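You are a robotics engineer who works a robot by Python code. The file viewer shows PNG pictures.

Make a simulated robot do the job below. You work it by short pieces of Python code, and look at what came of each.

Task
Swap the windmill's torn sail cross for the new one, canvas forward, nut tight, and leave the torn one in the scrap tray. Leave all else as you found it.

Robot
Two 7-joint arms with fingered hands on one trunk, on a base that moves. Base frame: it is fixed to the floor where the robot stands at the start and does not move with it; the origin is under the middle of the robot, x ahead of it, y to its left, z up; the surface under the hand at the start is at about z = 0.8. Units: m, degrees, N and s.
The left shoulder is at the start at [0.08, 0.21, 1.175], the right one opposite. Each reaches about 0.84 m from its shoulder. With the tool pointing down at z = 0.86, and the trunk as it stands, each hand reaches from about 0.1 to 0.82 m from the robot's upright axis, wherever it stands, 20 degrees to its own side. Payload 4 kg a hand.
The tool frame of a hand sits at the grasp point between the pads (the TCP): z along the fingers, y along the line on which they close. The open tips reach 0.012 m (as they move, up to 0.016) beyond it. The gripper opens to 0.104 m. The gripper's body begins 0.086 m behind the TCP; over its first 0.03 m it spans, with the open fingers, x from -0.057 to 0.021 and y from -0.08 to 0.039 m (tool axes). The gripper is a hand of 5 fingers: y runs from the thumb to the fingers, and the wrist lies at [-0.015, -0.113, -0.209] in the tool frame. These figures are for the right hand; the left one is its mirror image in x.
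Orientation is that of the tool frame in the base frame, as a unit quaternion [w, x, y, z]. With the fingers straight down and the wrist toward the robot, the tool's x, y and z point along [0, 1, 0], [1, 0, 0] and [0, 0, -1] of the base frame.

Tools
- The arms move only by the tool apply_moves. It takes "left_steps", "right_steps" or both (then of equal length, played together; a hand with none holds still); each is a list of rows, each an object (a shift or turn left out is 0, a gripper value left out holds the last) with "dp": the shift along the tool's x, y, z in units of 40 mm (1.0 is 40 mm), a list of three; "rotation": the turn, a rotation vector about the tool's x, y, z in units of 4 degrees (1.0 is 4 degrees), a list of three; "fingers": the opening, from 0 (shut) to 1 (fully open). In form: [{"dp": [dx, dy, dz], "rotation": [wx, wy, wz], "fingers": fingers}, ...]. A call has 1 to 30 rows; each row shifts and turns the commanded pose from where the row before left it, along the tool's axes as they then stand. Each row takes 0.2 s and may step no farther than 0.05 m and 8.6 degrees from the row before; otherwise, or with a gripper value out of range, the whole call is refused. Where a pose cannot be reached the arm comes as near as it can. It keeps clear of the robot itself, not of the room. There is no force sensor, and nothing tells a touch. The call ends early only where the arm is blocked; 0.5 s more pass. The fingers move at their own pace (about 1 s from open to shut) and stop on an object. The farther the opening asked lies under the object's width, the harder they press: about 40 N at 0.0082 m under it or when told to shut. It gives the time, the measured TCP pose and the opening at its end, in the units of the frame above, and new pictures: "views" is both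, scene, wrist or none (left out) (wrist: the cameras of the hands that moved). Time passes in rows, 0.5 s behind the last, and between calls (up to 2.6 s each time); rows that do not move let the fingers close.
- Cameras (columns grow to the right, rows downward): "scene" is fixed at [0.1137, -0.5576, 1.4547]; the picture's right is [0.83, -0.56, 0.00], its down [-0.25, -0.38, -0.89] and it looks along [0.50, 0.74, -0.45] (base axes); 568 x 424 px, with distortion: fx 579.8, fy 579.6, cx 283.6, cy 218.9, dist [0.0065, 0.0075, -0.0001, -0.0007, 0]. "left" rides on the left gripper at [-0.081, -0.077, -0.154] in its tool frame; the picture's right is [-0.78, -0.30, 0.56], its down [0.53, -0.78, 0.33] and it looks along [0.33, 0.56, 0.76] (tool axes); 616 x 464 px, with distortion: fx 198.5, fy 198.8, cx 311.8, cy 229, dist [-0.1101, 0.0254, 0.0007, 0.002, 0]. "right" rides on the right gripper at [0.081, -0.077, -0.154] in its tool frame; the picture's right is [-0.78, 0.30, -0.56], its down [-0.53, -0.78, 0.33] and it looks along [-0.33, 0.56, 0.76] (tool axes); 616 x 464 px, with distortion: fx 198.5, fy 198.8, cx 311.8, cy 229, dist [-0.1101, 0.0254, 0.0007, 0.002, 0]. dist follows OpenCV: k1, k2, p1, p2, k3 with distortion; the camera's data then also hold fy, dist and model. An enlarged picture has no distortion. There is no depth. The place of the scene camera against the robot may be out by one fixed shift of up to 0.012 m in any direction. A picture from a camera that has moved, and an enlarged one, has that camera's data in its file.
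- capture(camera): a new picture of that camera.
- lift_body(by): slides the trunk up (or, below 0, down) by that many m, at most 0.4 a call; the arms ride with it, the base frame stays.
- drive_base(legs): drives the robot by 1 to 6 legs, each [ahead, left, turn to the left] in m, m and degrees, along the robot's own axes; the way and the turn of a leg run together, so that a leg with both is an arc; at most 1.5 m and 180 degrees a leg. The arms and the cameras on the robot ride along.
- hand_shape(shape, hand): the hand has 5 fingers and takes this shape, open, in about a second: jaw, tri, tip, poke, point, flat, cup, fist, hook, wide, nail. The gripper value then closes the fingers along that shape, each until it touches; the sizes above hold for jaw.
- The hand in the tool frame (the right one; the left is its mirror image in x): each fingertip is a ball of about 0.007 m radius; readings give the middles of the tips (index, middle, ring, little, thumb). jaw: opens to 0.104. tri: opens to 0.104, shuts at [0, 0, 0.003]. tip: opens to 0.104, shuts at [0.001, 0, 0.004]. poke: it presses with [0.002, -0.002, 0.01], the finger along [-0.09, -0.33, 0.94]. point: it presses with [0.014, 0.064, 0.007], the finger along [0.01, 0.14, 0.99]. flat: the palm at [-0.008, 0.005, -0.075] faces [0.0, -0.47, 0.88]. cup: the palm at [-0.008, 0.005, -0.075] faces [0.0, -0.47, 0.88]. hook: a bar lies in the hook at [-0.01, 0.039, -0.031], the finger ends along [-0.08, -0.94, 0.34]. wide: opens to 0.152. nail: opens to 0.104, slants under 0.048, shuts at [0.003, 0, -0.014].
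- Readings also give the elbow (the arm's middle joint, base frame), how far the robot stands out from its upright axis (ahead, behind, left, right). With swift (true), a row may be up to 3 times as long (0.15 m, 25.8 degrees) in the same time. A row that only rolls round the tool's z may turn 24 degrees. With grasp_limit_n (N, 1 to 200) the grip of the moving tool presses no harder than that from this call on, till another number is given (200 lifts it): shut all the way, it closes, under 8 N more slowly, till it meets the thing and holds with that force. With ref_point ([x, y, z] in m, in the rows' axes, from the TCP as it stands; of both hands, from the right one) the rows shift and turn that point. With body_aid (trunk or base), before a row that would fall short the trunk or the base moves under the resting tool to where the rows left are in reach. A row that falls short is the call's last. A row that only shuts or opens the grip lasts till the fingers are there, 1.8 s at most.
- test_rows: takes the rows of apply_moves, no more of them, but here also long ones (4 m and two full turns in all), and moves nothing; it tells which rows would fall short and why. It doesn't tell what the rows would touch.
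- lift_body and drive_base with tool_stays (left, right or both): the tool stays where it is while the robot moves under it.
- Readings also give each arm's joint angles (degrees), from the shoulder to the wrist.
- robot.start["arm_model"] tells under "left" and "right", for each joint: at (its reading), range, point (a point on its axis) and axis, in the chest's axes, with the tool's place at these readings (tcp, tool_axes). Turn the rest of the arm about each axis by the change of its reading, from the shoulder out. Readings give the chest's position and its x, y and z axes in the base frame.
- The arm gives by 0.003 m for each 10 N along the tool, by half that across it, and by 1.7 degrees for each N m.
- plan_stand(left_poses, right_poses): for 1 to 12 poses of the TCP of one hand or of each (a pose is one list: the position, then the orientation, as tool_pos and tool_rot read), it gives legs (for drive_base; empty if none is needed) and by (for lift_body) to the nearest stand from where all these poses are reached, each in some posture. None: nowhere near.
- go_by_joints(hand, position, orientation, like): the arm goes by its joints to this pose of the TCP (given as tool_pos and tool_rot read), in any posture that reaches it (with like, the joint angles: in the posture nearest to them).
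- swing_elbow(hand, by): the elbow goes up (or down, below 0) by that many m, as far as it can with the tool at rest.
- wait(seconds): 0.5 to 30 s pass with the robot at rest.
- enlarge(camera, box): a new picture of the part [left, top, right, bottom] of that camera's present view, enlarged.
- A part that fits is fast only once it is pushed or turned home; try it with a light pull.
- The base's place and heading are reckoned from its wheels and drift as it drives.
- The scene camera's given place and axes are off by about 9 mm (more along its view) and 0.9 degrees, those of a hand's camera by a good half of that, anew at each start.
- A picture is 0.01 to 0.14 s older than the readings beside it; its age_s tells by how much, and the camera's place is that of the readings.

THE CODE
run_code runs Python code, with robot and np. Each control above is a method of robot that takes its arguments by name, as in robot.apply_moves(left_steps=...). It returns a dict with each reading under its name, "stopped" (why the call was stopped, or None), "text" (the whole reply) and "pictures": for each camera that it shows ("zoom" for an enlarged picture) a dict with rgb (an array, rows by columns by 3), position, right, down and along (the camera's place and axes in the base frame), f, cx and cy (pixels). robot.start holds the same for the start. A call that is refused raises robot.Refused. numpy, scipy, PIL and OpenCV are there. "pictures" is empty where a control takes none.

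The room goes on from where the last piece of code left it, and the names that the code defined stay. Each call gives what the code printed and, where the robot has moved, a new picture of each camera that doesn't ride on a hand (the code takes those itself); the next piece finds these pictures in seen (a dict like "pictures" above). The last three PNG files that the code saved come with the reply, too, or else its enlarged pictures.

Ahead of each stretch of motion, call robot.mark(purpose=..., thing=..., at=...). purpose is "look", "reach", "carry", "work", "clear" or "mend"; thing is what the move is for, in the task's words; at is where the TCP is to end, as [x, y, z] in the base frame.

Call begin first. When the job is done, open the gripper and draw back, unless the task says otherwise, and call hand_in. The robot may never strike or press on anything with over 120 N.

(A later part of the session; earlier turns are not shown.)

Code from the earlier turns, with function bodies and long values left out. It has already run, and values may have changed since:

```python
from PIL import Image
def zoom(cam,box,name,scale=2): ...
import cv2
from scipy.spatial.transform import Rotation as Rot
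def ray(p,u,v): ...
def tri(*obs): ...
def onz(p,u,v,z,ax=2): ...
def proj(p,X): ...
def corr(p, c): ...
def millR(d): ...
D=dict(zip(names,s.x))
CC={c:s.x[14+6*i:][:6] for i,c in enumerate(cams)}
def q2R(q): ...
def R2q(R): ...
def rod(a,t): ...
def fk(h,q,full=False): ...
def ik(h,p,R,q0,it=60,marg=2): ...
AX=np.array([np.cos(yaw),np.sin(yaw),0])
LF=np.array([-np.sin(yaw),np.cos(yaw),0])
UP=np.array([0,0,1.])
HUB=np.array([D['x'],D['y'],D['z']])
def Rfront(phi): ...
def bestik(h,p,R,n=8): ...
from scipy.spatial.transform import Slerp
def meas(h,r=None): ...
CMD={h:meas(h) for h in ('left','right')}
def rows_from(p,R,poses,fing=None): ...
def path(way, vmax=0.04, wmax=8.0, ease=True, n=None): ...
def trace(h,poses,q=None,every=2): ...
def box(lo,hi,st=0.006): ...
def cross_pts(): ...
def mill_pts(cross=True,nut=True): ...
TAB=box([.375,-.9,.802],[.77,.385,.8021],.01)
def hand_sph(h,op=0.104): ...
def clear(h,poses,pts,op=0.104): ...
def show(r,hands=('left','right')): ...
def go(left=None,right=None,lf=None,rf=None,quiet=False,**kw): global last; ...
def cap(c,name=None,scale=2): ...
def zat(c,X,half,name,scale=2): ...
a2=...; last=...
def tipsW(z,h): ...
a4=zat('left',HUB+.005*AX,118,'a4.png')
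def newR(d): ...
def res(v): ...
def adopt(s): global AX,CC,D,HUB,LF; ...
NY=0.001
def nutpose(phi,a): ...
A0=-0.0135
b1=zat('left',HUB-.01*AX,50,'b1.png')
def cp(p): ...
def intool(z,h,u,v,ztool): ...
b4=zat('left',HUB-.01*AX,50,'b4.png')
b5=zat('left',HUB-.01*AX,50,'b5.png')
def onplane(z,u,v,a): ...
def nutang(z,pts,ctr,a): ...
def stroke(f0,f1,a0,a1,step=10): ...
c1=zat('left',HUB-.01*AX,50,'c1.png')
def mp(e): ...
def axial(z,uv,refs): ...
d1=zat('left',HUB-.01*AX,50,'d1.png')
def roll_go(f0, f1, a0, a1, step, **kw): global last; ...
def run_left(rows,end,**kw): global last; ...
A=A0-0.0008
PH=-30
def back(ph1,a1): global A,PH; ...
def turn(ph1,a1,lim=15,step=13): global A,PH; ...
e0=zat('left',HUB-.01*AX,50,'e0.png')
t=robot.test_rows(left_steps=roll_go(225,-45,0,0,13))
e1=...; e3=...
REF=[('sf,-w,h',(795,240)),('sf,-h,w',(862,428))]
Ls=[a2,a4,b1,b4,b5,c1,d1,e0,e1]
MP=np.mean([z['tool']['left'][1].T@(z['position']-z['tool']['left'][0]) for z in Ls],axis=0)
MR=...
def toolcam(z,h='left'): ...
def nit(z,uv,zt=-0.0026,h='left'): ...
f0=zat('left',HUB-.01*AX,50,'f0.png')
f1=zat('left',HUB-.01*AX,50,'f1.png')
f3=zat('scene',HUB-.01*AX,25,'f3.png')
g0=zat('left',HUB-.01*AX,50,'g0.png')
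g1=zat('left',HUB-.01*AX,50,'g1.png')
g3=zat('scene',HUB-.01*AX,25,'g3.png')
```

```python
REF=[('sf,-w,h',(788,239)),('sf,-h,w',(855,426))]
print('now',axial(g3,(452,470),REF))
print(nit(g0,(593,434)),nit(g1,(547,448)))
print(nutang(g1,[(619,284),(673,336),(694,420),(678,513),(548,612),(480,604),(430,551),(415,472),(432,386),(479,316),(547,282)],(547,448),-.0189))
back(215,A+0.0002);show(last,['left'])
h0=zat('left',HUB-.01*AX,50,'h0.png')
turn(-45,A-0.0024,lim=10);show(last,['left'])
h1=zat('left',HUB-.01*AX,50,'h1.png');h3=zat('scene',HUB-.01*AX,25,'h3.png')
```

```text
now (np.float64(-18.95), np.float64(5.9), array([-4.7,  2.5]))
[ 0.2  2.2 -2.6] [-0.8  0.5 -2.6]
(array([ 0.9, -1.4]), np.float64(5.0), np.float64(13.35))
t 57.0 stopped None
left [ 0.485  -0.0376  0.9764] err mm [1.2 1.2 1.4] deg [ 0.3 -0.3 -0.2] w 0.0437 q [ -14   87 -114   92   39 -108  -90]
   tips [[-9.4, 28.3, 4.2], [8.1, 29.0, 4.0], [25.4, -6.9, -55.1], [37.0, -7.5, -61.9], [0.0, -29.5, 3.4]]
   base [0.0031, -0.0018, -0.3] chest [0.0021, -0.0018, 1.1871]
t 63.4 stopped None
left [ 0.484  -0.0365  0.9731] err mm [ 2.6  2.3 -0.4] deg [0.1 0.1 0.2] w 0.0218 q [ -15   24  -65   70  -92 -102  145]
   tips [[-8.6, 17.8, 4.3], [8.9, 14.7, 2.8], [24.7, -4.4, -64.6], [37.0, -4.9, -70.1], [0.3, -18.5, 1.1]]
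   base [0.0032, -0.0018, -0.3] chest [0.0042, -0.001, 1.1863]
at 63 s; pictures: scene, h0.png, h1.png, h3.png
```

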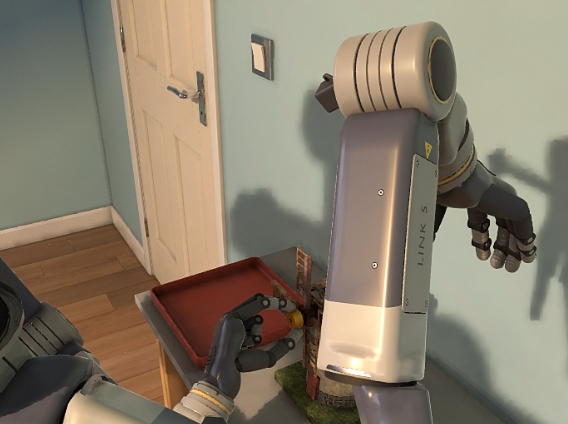

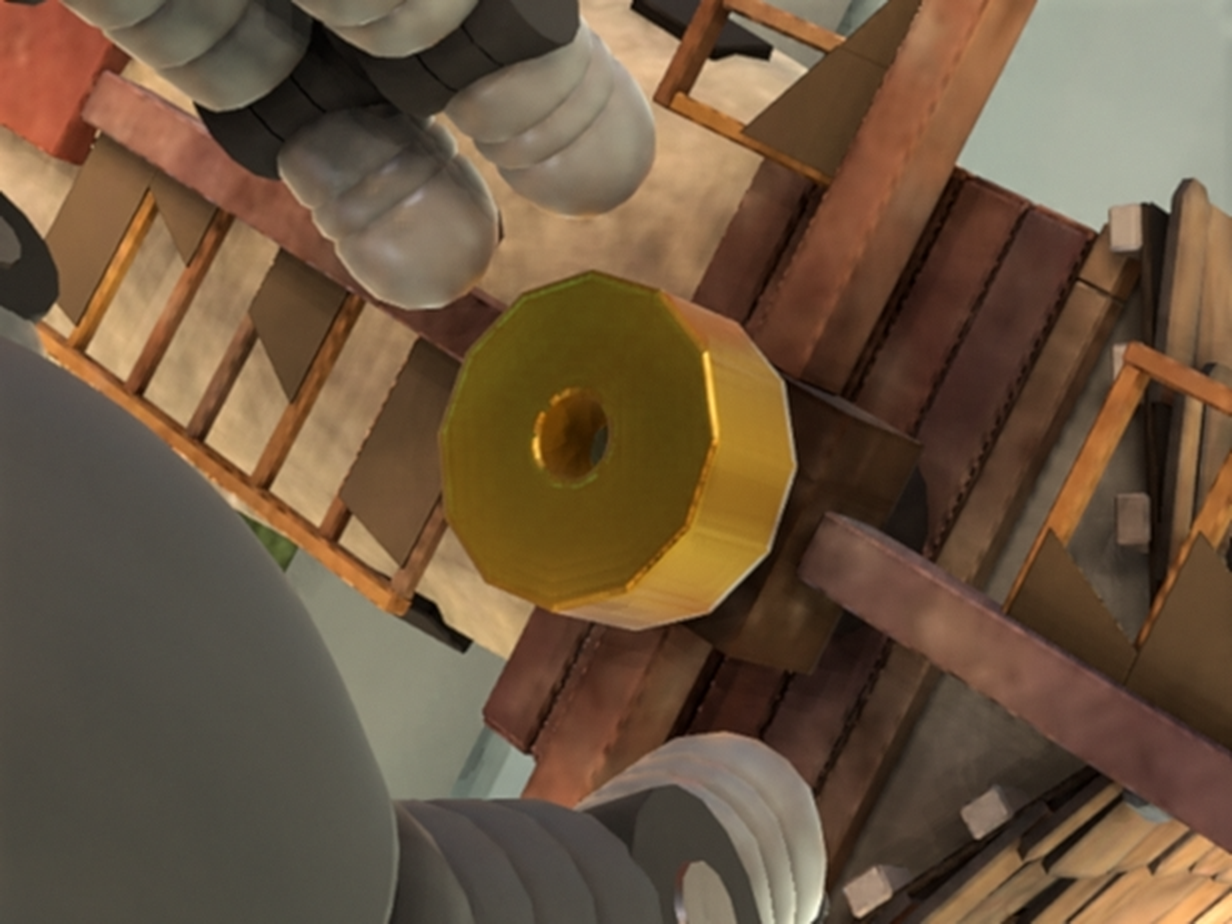

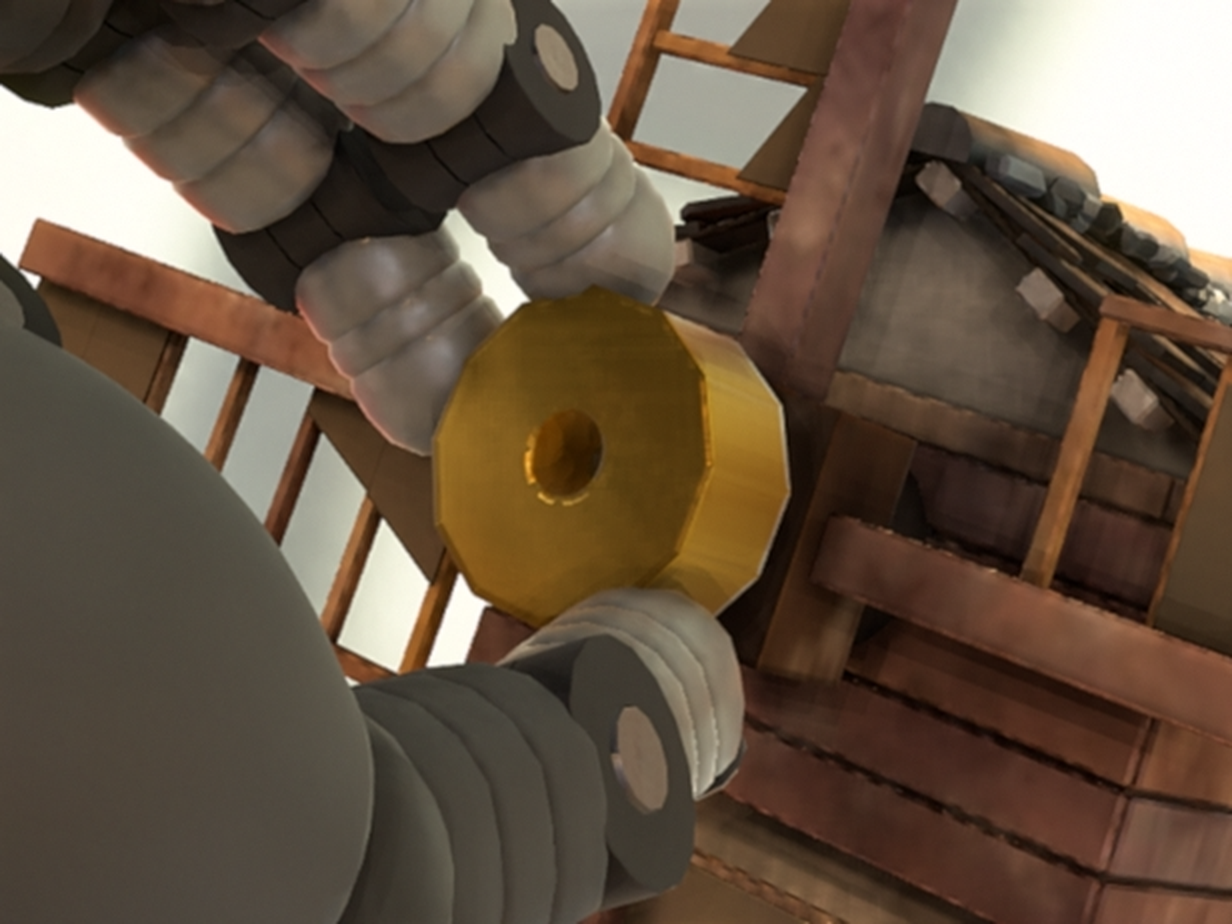

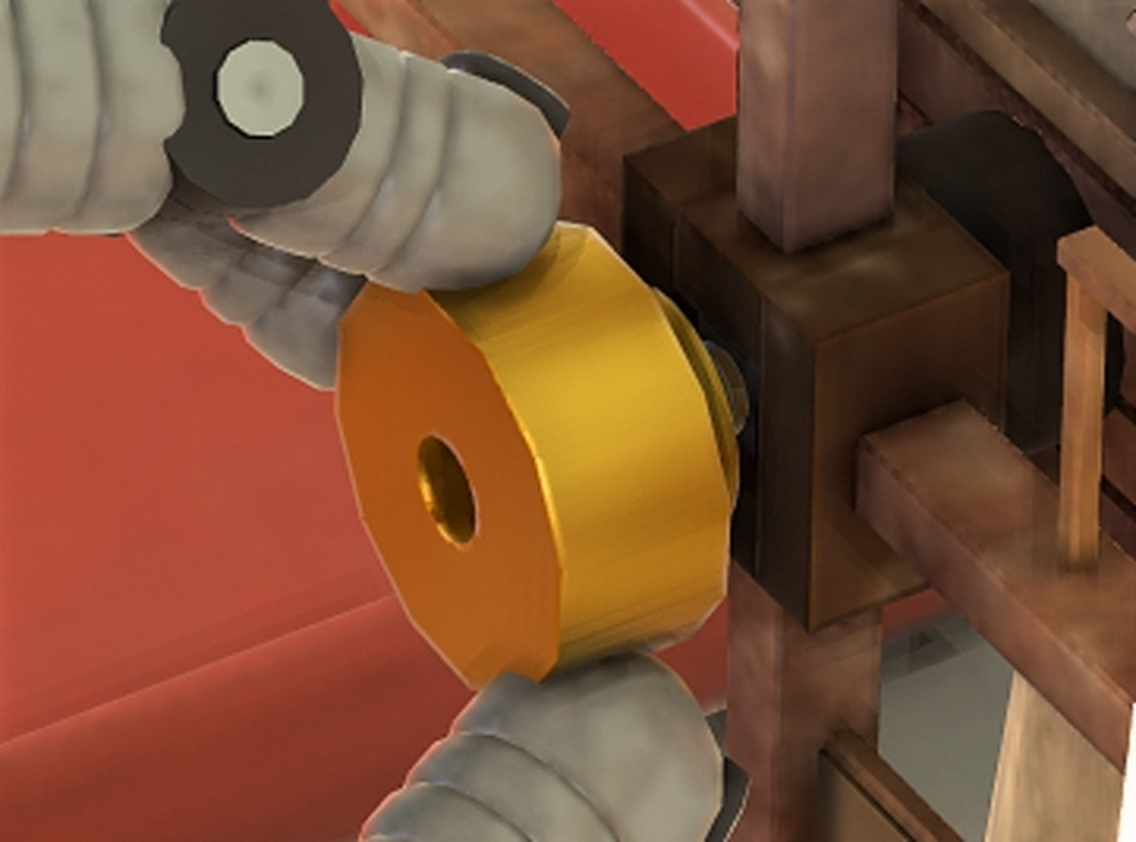

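```python
REF2=[('sf,-w,h',(790,253)),('sf,-h,w',(860,439))]
print('now',axial(h3,(447,490),REF2))
print(nit(h0,(570,437)),nit(h1,(565,456)))
h2=zat('right',HUB-.005*AX,18,'h2.png');h4=zat('scene',HUB,14,'h4.png')
for n in ('h2.png','h4.png'):
    a=np.array(Image.open(n)).astype(float)/255;Image.fromarray((a**0.55*255).astype(np.uint8)).save(n)
h5=zat('scene',HUB+np.array([.03,0,-.13]),70,'h5.png')
```

```text
now (np.float64(-19.65), np.float64(2.8), array([-1.2, 16. ]))
[-2.3  1.7 -2.6] [-2.4  0.1 -2.6]
at 63 s; pictures: h2.png, h4.png, h5.png
```

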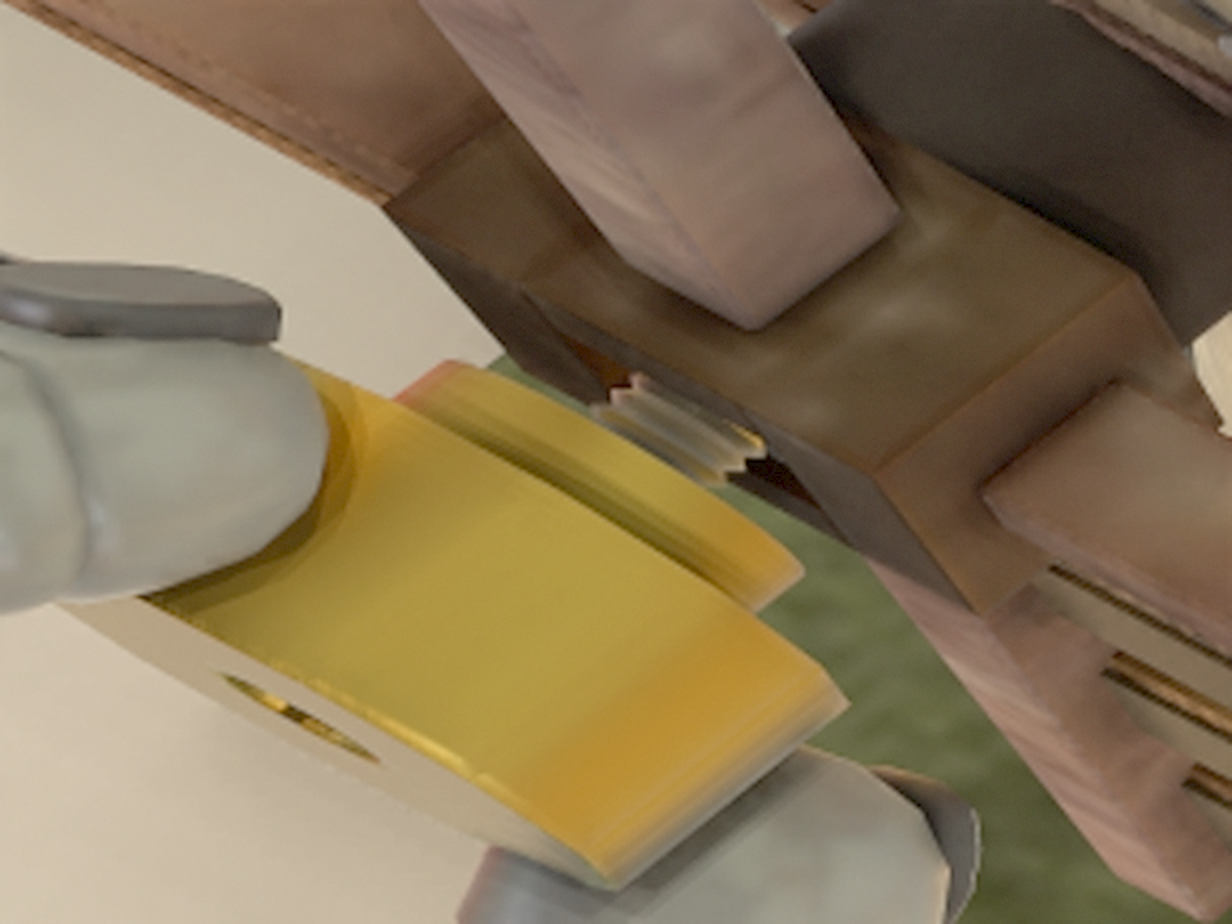

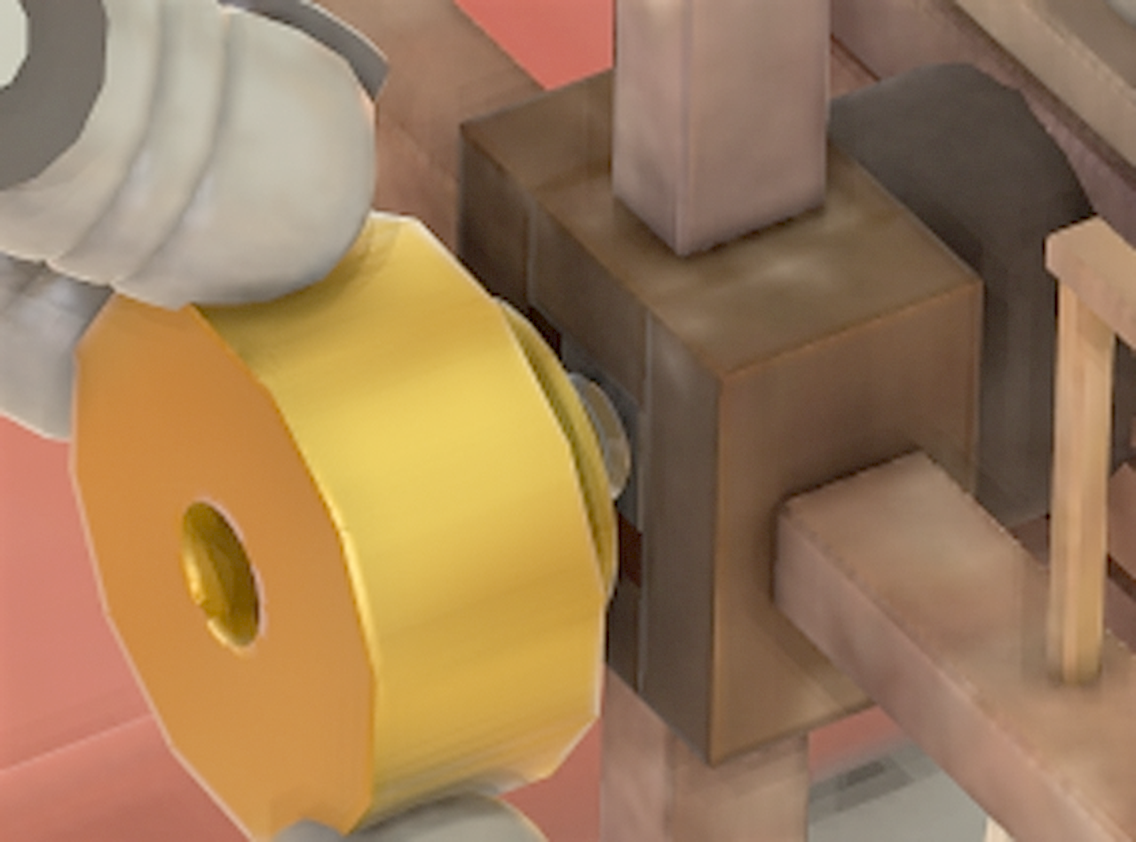

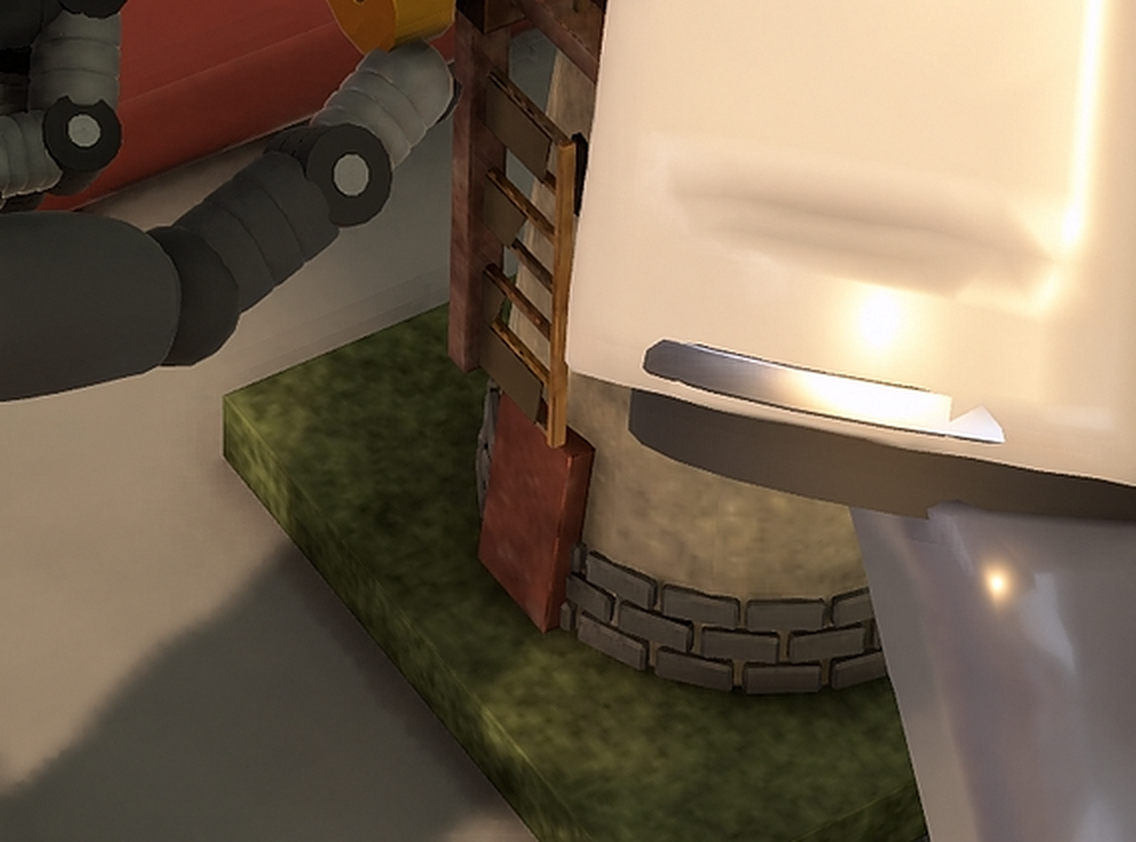

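```python
pS=cap('scene',scale=1);u,v=proj(cp(pS),HUB-.01*AX);SB=[int(u-25),int(v-25*.75),int(u+25),int(v+25*.75)];print(SB,h3['f'],h3['cx'],h3['cy'])
def sz(name=None):
    z=dict(robot.enlarge(camera='scene',box=SB)['pictures']['zoom']);z['scale']=2;z['cam']='scene'
    im=Image.fromarray(z['rgb']);im=im.resize((im.width*2,im.height*2),Image.LANCZOS);z['big']=np.array(im)
    if name: im.save(name)
    return z
z=sz();print(z['f'],z['cx'],z['cy'])
TH=z['big'][425:555,408:488].copy();TB=z['big'][200:450,780:1015].copy()
def match(img,T):
    m=cv2.matchTemplate(cv2.cvtColor(img,cv2.COLOR_RGB2GRAY),cv2.cvtColor(T,cv2.COLOR_RGB2GRAY),cv2.TM_CCOEFF_NORMED);_,q,_,l=cv2.minMaxLoc(m);return np.array(l),round(q,2)
def nutout(name=None):
    z=sz(name);a,qa=match(z['big'],TH);b,qb=match(z['big'],TB);sh=b-[780,200]
    r=axial(z,a-[408,425]+[447,490],[(e,np.array(p)+sh) for e,p in REF2]);return -r[0]-16.1,r[1],sh,qa,qb
print(nutout())
out=nutout()[0];TURN=1300
for k in range(2):
    back(215,A0-(out+0.6)/1000)
    if last['stopped']:break
    turn(-45,A-0.0023,lim=10);TURN+=260;show(last,['left'])
    r=nutout(f'i{k}.png');print(TURN,r);d=r[0]-out;out=r[0]
    if last['stopped'] or not(0.45<d<1.0) or r[1]>10 or min(r[3:])<0.7:break
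i2=zat('right',HUB-.005*AX,18,'i2.png')
```

```text
[271, 299, 321, 336] 6591.4 142.6 -910.8
6591.4 142.6 -910.8
(np.float64(3.549999999999997), np.float64(2.8), array([0, 0]), 1.0, 1.0)
t 74.1 stopped None
left [ 0.4845 -0.0375  0.9752] err mm [2.2 1.3 1.7] deg [ 0.2 -0.3  0.4] w 0.0188 q [ -14   26  -68   70  -90 -104  145]
   tips [[-9.1, 16.0, 3.7], [9.5, 16.2, 3.9], [25.0, -4.2, -66.3], [36.9, -5.2, -70.4], [0.2, -18.6, 2.9]]
   base [0.0031, -0.0018, -0.3] chest [0.0032, -0.0028, 1.1862]
1560 (np.float64(5.399999999999999), np.float64(3.6), array([0, 0]), 0.97, 0.99)
at 74 s; pictures: scene, i0.png, i2.png
```

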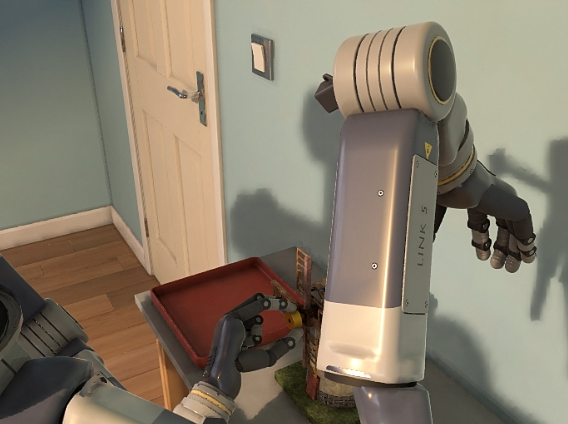

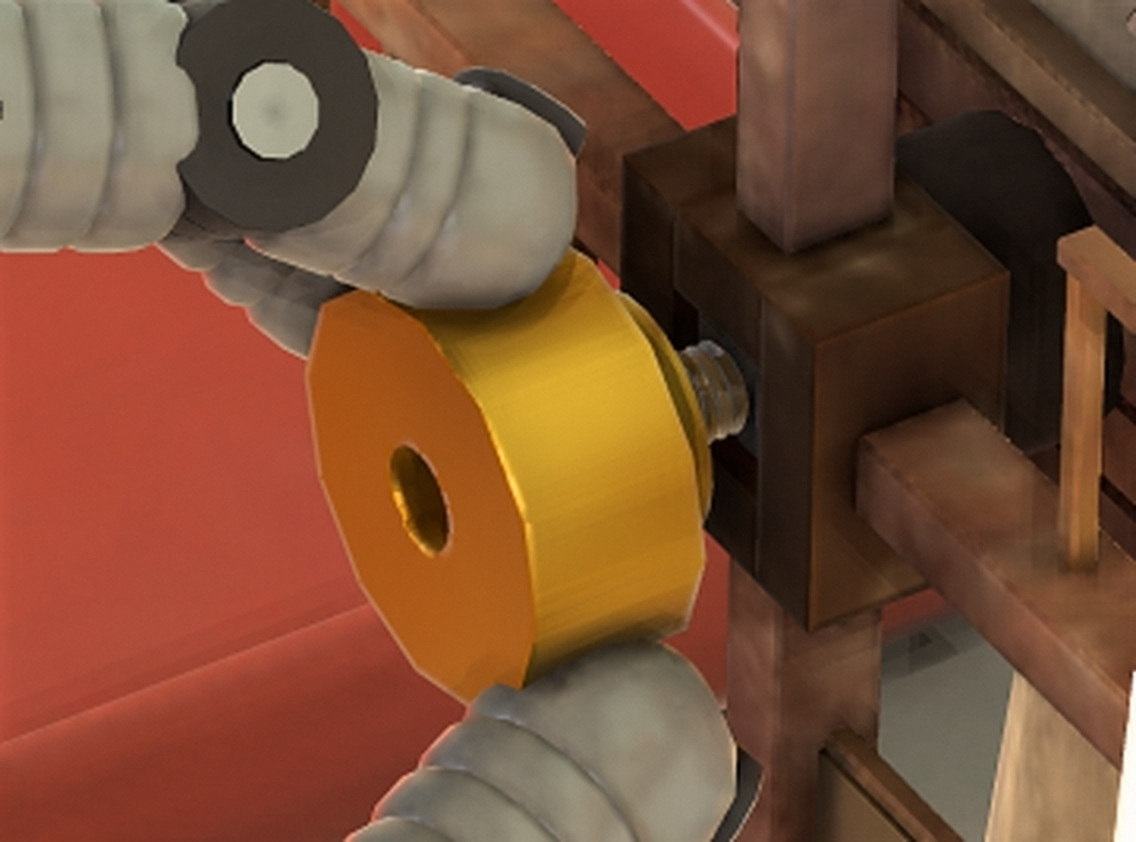

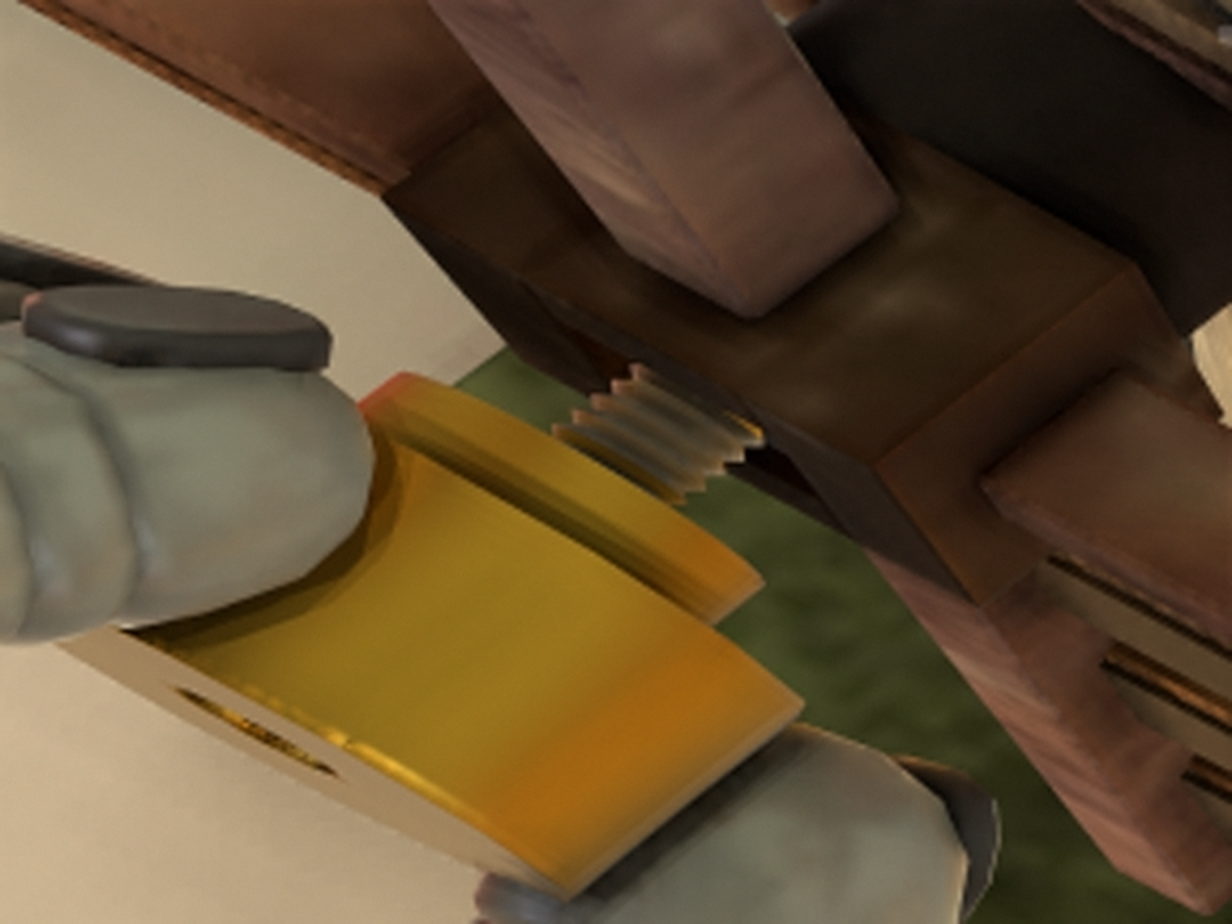

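```python
j0=zat('left',HUB-.015*AX,50,'j0.png');NUTOFF_CMD=CMD['left'];NUTOFF_MEAS=meas('left')
p,R=CMD['left']
robot.mark(purpose='carry',thing='nut',at=(p-0.028*AX).tolist())
go(left=[(p-d*AX,R) for d in (.002,.005,.009,.014,.021,.028)])
j1=zat('left',HUB-.02*AX,60,'j1.png');j2=zat('right',HUB-.015*AX,26,'j2.png');j3=zat('scene',HUB-.015*AX,32,'j3.png')
```

```text
t 75.6 stopped None
left [ 0.4538 -0.0351  0.9741] err mm [-0.6  2.   0.6] deg [0.2 0.1 0.2] w 0.0176 q [ -14   21  -67   74  -95 -104  143]
   tips [[-9.1, 17.2, 3.9], [8.3, 16.8, 4.3], [25.0, -4.2, -66.3], [36.9, -5.2, -70.4], [0.2, -18.6, 2.9]]
   base [0.0031, -0.0018, -0.3] chest [0.0018, -0.0016, 1.1867]
at 76 s; pictures: scene, j1.png, j2.png, j3.png
```

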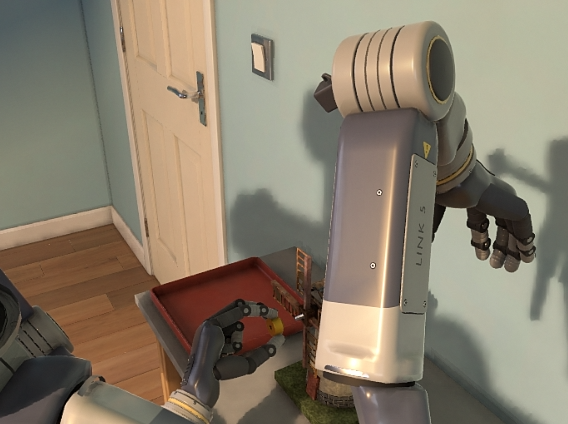

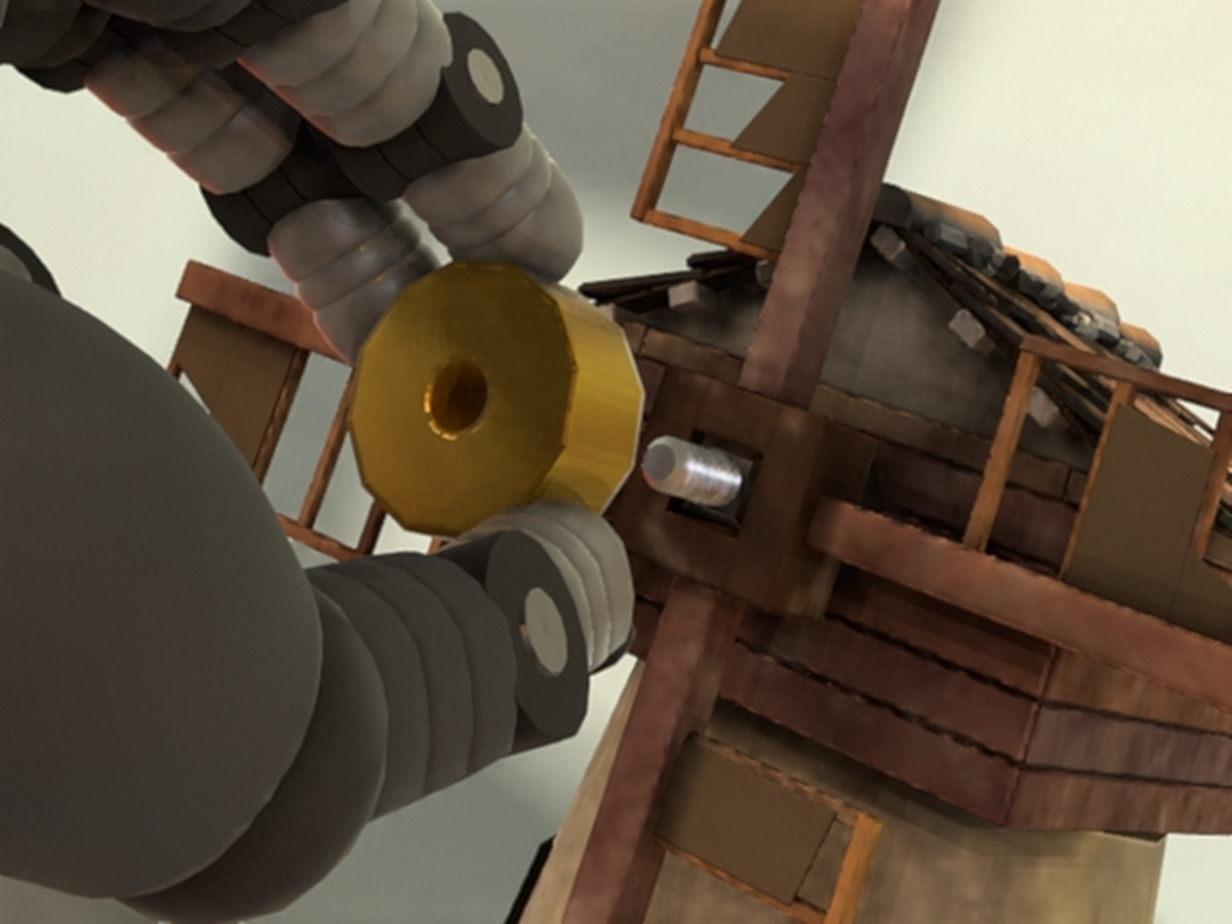

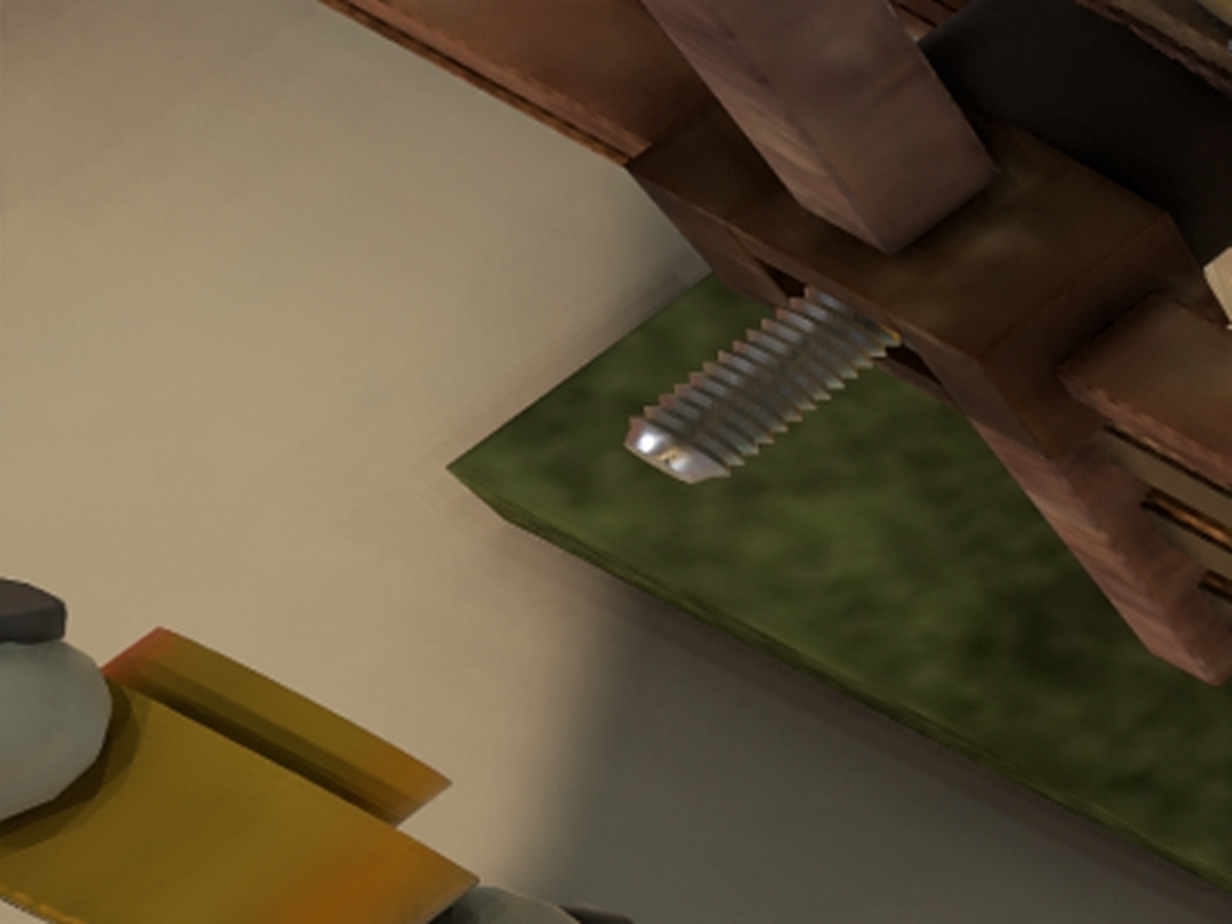

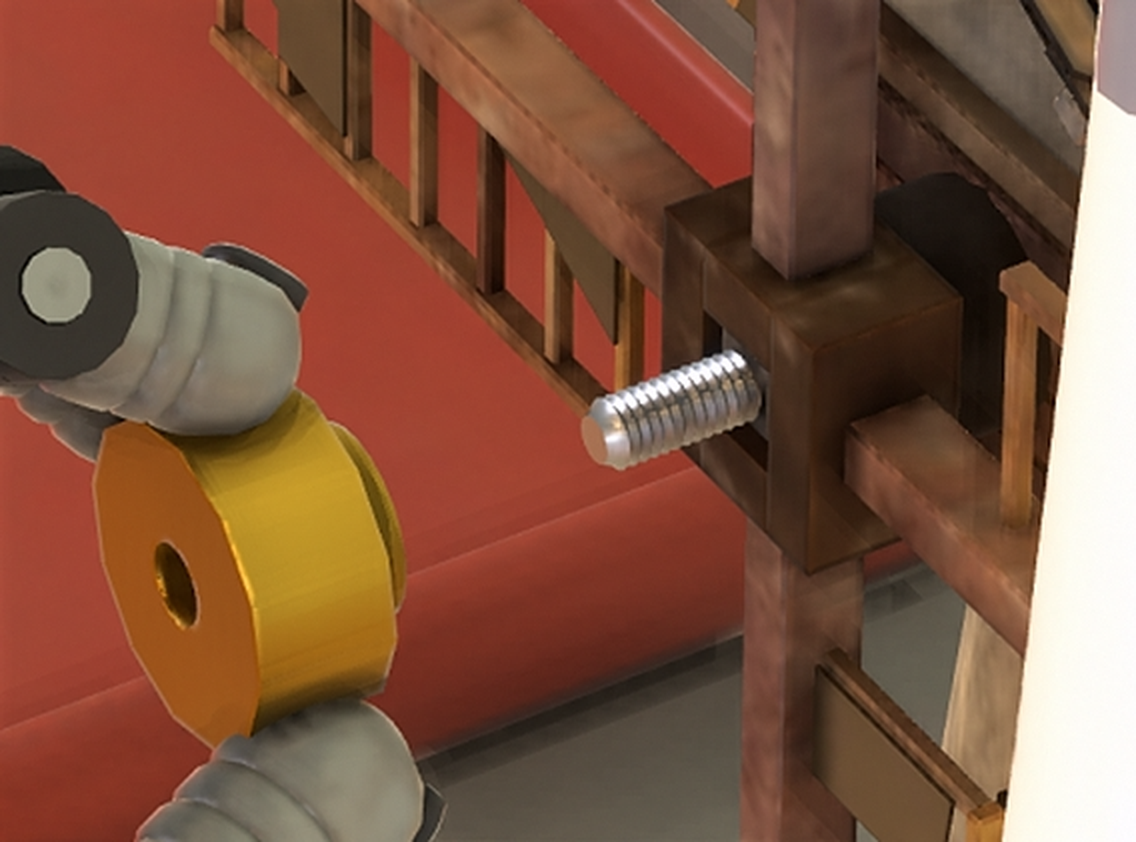

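```python
obs_m=[(j1,660,463,'-st,0,0'),(j2,658,465,'-st,0,0'),(j3,595,438,'-st,0,0'),(j3,810,346,'0,-h,h'),(j3,962,300,'t,-h,h'),(j3,806,570,'0,-h,-h'),(j3,666,210,'0,h,h'),(j2,979,357,'0,-h,h'),(j2,625,166,'0,h,h'),(j2,1171,212,'t,-h,h'),(j1,773,609,'0,-h,-h'),(j1,824,617,'t,-h,-h'),(j1,829,421,'0,-h,h'),(j1,638,216,'la,lw,s0'),(j1,1021,340,'la,-s0,lw'),(j1,880,820,'la,-lw,-s0')]
D['st']=0.0125
for p,u,v,e in obs_m:
    X=mp(e);print(e,p['cam'],((np.array([u,v])-proj(cp(p),X))/(2*p['f'])*np.linalg.norm(X-p['position'])*1000).round(1))
print('stud tip',tri((cp(j1),660,463),(cp(j3),595,438),(cp(j2),658,465)),mp('-st,0,0'))
Rz=lambda a:rod(UP,np.radians(a));Ry=lambda a:rod(np.array([0,1.,0]),np.radians(a))
pl,Rl=CMD['left']
RPARK=Rz(-15)@Ry(50)@Rfront(0)
wayL=[(pl,Rl),(np.array([.425,.05,.985]),Ry(8)@Rfront(-35)),(np.array([.43,.25,1.03]),Ry(30)@Rfront(-15)),(np.array([.42,.44,1.05]),RPARK)]
poL=path(wayL);print(len(poL));trace('left',poL,every=2)
print(clear('left',poL,np.vstack([mill_pts(nut=False),TAB]),0.03))
print(robot.test_rows(left_steps=rows_from(pl,Rl,poL))['text'])
pr,Rr=meas('right');print(pr,CMD['right'][0])
SG=0.046;LG=0.0125
def sailpose(a): return HUB+a*AX+LG*LF+SG*UP,Rfront(-90)
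mid=Slerp([0,1],Rot.from_matrix([Rr,Rfront(-90)]))(0.55).as_matrix()
wayR=[(pr,Rr),(np.array([.465,-.16,1.10]),mid),sailpose(-0.035)]
poR=path(wayR);print(len(poR));trace('right',poR,every=2)
print(clear('right',poR,np.vstack([mill_pts(nut=False),TAB]),0.06))
print(robot.test_rows(right_steps=rows_from(pr,Rr,poR))['text'])
```

```text
-st,0,0 left [0.5 0.2]
-st,0,0 right [-0.3  3. ]
-st,0,0 scene [-0.9  0.9]
0,-h,h scene [-0.6  0.6]
t,-h,h scene [-0.2  1.2]
0,-h,-h scene [-0.5  0.5]
0,h,h scene [-0.2  1.3]
0,-h,h right [1.  1.7]
0,h,h right [1.1 2.3]
t,-h,h right [1.5 1.5]
0,-h,-h left [1.4 0.3]
t,-h,-h left [ 1.  -0.2]
0,-h,h left [0.6 0.8]
la,lw,s0 left [0.8 0.1]
la,-s0,lw left [-0.1  0.9]
la,-lw,-s0 left [1.1 0.8]
stud tip (array([ 0.4884, -0.0384,  0.9754]), array([0.0003, 0.0003, 0.0001])) [ 0.4901 -0.0372  0.9752]
14
0 [ 0.448 -0.023  0.975] [  -8   17  -70   78  -98 -100  141] elb [0.16 0.22 0.9 ] wr [ 0.23 -0.08  0.89] e 0.0
2 [0.425 0.044 0.984] [  14  -18  -56   98 -131  -64  144] elb [-0.03  0.2   0.91] wr [0.2  0.   0.91] e 0.0001
4 [0.426 0.121 1.   ] [   7  -31  -31  117 -135  -37  143] elb [-0.09  0.2   0.94] wr [0.19 0.1  0.96] e 0.0001
6 [0.429 0.197 1.02 ] [  12  -35  -13  130 -129   -7  141] elb [-0.1   0.17  0.95] wr [0.19 0.19 1.  ] e 0.0
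8 [0.43  0.275 1.034] [  16  -23   14  135 -119   30  143] elb [-0.05  0.17  0.92] wr [0.19 0.29 1.05] e 0.0
10 [0.427 0.354 1.043] [  21    7   40  124 -111   78  139] elb [0.1  0.2  0.89] wr [0.2  0.4  1.09] e 0.0
12 [0.421 0.424 1.049] [  35   32   39  106 -117  107  132] elb [0.2  0.28 0.92] wr [0.21 0.5  1.13] e 0.0002
13 [0.42 0.44 1.05] [  39   36   37  102 -118  110  130] elb [0.21 0.3  0.94] wr [0.21 0.52 1.14] e 0.0
[35, 53, 74, 81, 95, 121, 153, 189, 203, 210, 215, 219, 226, 231]
every row is in reach
left fingertips at the last pose, as now bent (base frame): [[0.432, 0.427, 1.06], [0.437, 0.444, 1.06], [0.384, 0.48, 1.099], [0.385, 0.492, 1.101], [0.408, 0.443, 1.038]]
[ 0.518  -0.2583  1.1614] [ 0.519  -0.2571  1.164 ]
17
0 [ 0.514 -0.255  1.159] [  40   80  -36   97   52 -113   25] elb [ 0.3  -0.41  1.12] wr [ 0.39 -0.27  1.37] e 0.0
2 [ 0.497 -0.239  1.149] [  42   76  -39  110   49 -110   21] elb [ 0.28 -0.41  1.1 ] wr [ 0.35 -0.24  1.34] e 0.0
4 [ 0.481 -0.218  1.135] [  45   72  -45  122   43 -105   16] elb [ 0.27 -0.42  1.08] wr [ 0.31 -0.21  1.3 ] e 0.0
6 [ 0.47  -0.192  1.119] [ 47  68 -55 132  34 -97  11] elb [ 0.25 -0.42  1.06] wr [ 0.27 -0.19  1.26] e 0.0
8 [ 0.465 -0.164  1.102] [ 50  63 -70 138  19 -87   5] elb [ 0.23 -0.43  1.04] wr [ 0.25 -0.18  1.21] e 0.0
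10 [ 0.465 -0.132  1.083] [ 55  58 -88 139   0 -74   1] elb [ 0.21 -0.43  1.03] wr [ 0.24 -0.16  1.16] e 0.0
12 [ 0.466 -0.094  1.061] [  57   56 -105  136  -19  -61   -1] elb [ 0.2  -0.43  1.02] wr [ 0.24 -0.15  1.11] e 0.0
14 [ 0.467 -0.051  1.037] [  56   54 -115  129  -35  -51   -1] elb [ 0.2  -0.43  1.02] wr [ 0.24 -0.13  1.06] e 0.0
16 [ 0.468 -0.023  1.021] [  53   54 -118  124  -44  -46   -1] elb [ 0.21 -0.42  1.02] wr [ 0.25 -0.12  1.04] e 0.0
[189, 180, 168, 156, 143, 131, 119, 107, 93, 74, 55, 37, 23, 17, 24, 29, 33]
every row is in reach
right fingertips at the last pose, as now bent (base frame): [[0.474, 0.035, 1.015], [0.475, 0.036, 1.032], [0.471, 0.037, 1.049], [0.452, 0.036, 1.064], [0.465, -0.082, 1.022]]
at 76 s; pictures: scene
```

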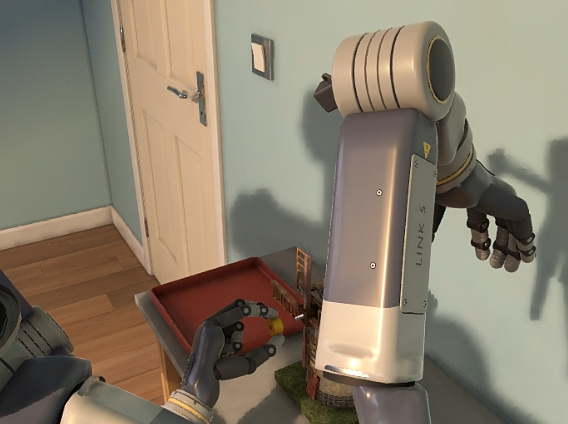

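```python
for ph,yw,P in [(30,0,[.42,.38,1.02]),(45,-10,[.41,.36,1.02]),(70,-25,[.39,.33,1.03])]:
    print('---',ph,yw)
    wayL=[(pl,Rl),(np.array([.44,.04,.985]),Rz(yw*.2)@Rfront(-45+(ph+45)*.45)),(np.array([.435,.17,1.005]),Rz(yw*.5)@Rfront(-45+(ph+45)*.8)),(np.array(P),Rz(yw)@Rfront(ph))]
    poL=path(wayL);print(len(poL));trace('left',poL,every=3)
    print(clear('left',poL,np.vstack([mill_pts(nut=False),TAB]),0.03))
    print(robot.test_rows(left_steps=rows_from(pl,Rl,poL))['text'][:300])
```

```text
--- 30 0
15
0 [ 0.453 -0.034  0.974] [ -12   20  -69   74  -97 -102  141] elb [0.18 0.21 0.9 ] wr [ 0.24 -0.09  0.88] e 0.0
3 [0.443 0.013 0.981] [  23  -12  -63   86 -145  -66  145] elb [0.01 0.2  0.9 ] wr [0.23 0.   0.87] e 0.0
6 [0.437 0.103 0.996] [ -18  -22   -4  102 -164  -50  154] elb [-0.05  0.25  0.92] wr [0.23 0.14 0.88] e 0.0
9 [0.432 0.218 1.01 ] [ -48  -38   37  107 -164  -49  165] elb [-0.06  0.35  0.96] wr [0.23 0.28 0.91] e 0.0001
12 [0.424 0.334 1.018] [ -61  -56   54   99 -155  -60  172] elb [-0.06  0.42  1.03] wr [0.22 0.41 0.92] e 0.0001
14 [0.42 0.38 1.02] [ -66  -65   55   92 -148  -68  172] elb [-0.05  0.45  1.07] wr [0.22 0.46 0.93] e 0.0
[30, 33, 39, 52, 59, 63, 78, 105, 116, 118, 120, 122, 124, 126, 127]
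every row is in reach
left fingertips at the last pose, as now bent (base frame): [[0.423, 0.364, 1.032], [0.424, 0.379, 1.041], [0.356, 0.408, 1.031], [0.352, 0.419, 1.036], [0.424, 0.389, 1.007]]
--- 45 -10
16
0 [ 0.453 -0.035  0.974] [ -12   20  -69   74  -97 -102  141] elb [0.18 0.21 0.9 ] wr [ 0.24 -0.09  0.88] e 0.0
3 [0.444 0.001 0.979] [  28  -11  -70   85 -145  -66  146] elb [0.01 0.19 0.89] wr [ 0.23 -0.01  0.87] e 0.0
6 [0.439 0.062 0.989] [ -15  -19  -12   98 -164  -51  152] elb [-0.03  0.24  0.91] wr [0.23 0.11 0.88] e 0.0
9 [0.435 0.163 1.004] [ -58  -38   38  107 -164  -47  157] elb [-0.04  0.37  0.96] wr [0.24 0.26 0.91] e 0.0
12 [0.423 0.277 1.015] [ -65  -57   55  100 -164  -59  170] elb [-0.05  0.44  1.04] wr [0.23 0.4  0.93] e 0.0
15 [0.41 0.36 1.02] [ -69  -66   59   88 -162  -73  172] elb [-0.04  0.46  1.07] wr [0.23 0.49 0.94] e 0.015
[29, 33, 36, 45, 57, 60, 62, 73, 93, 108, 110, 113, 117, 121, 125, 127]
every row is in reach
left fingertips at the last pose, as now bent (base frame): [[0.41, 0.342, 1.028], [0.412, 0.353, 1.04], [0.351, 0.396, 1.037], [0.349, 0.405, 1.045], [0.416, 0.372, 1.009]]
--- 70 -25
18
0 [ 0.453 -0.035  0.974] [ -12   20  -69   74  -97 -102  142] elb [0.18 0.21 0.9 ] wr [ 0.24 -0.09  0.88] e 0.0
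3 [ 0.446 -0.01   0.977] [  27   -7  -74   83 -139  -69  143] elb [0.03 0.21 0.89] wr [ 0.24 -0.01  0.86] e 0.0
6 [0.441 0.032 0.984] [ -11  -16  -20   95 -164  -51  150] elb [-0.02  0.23  0.9 ] wr [0.24 0.08 0.87] e 0.0
9 [0.438 0.091 0.993] [ -62  -30   33  104 -164  -45  149] elb [-0.01  0.35  0.94] wr [0.25 0.2  0.89] e 0.0
12 [0.434 0.176 1.006] [ -76  -56   51  106 -164  -49  154] elb [0.   0.45 1.03] wr [0.26 0.33 0.94] e 0.0001
15 [0.405 0.287 1.023] [ -82  -66   56   87 -164  -76  155] elb [0.02 0.48 1.08] wr [0.28 0.45 0.92] e 0.0648
17 [0.39 0.33 1.03] [ -86  -66   58   72 -164  -91  156] elb [0.04 0.48 1.07] wr [0.29 0.5  0.9 ] e 0.0964
[29, 32, 35, 39, 47, 57, 59, 60, 63, 73, 85, 95, 96, 100, 107, 117, 130, 140]
every row is in reach
left fingertips at the last pose, as now bent (base frame): [[0.385, 0.312, 1.029], [0.388, 0.317, 1.045], [0.338, 0.373, 1.054], [0.337, 0.379, 1.065], [0.401, 0.344, 1.026]]
at 76 s; pictures: scene
```

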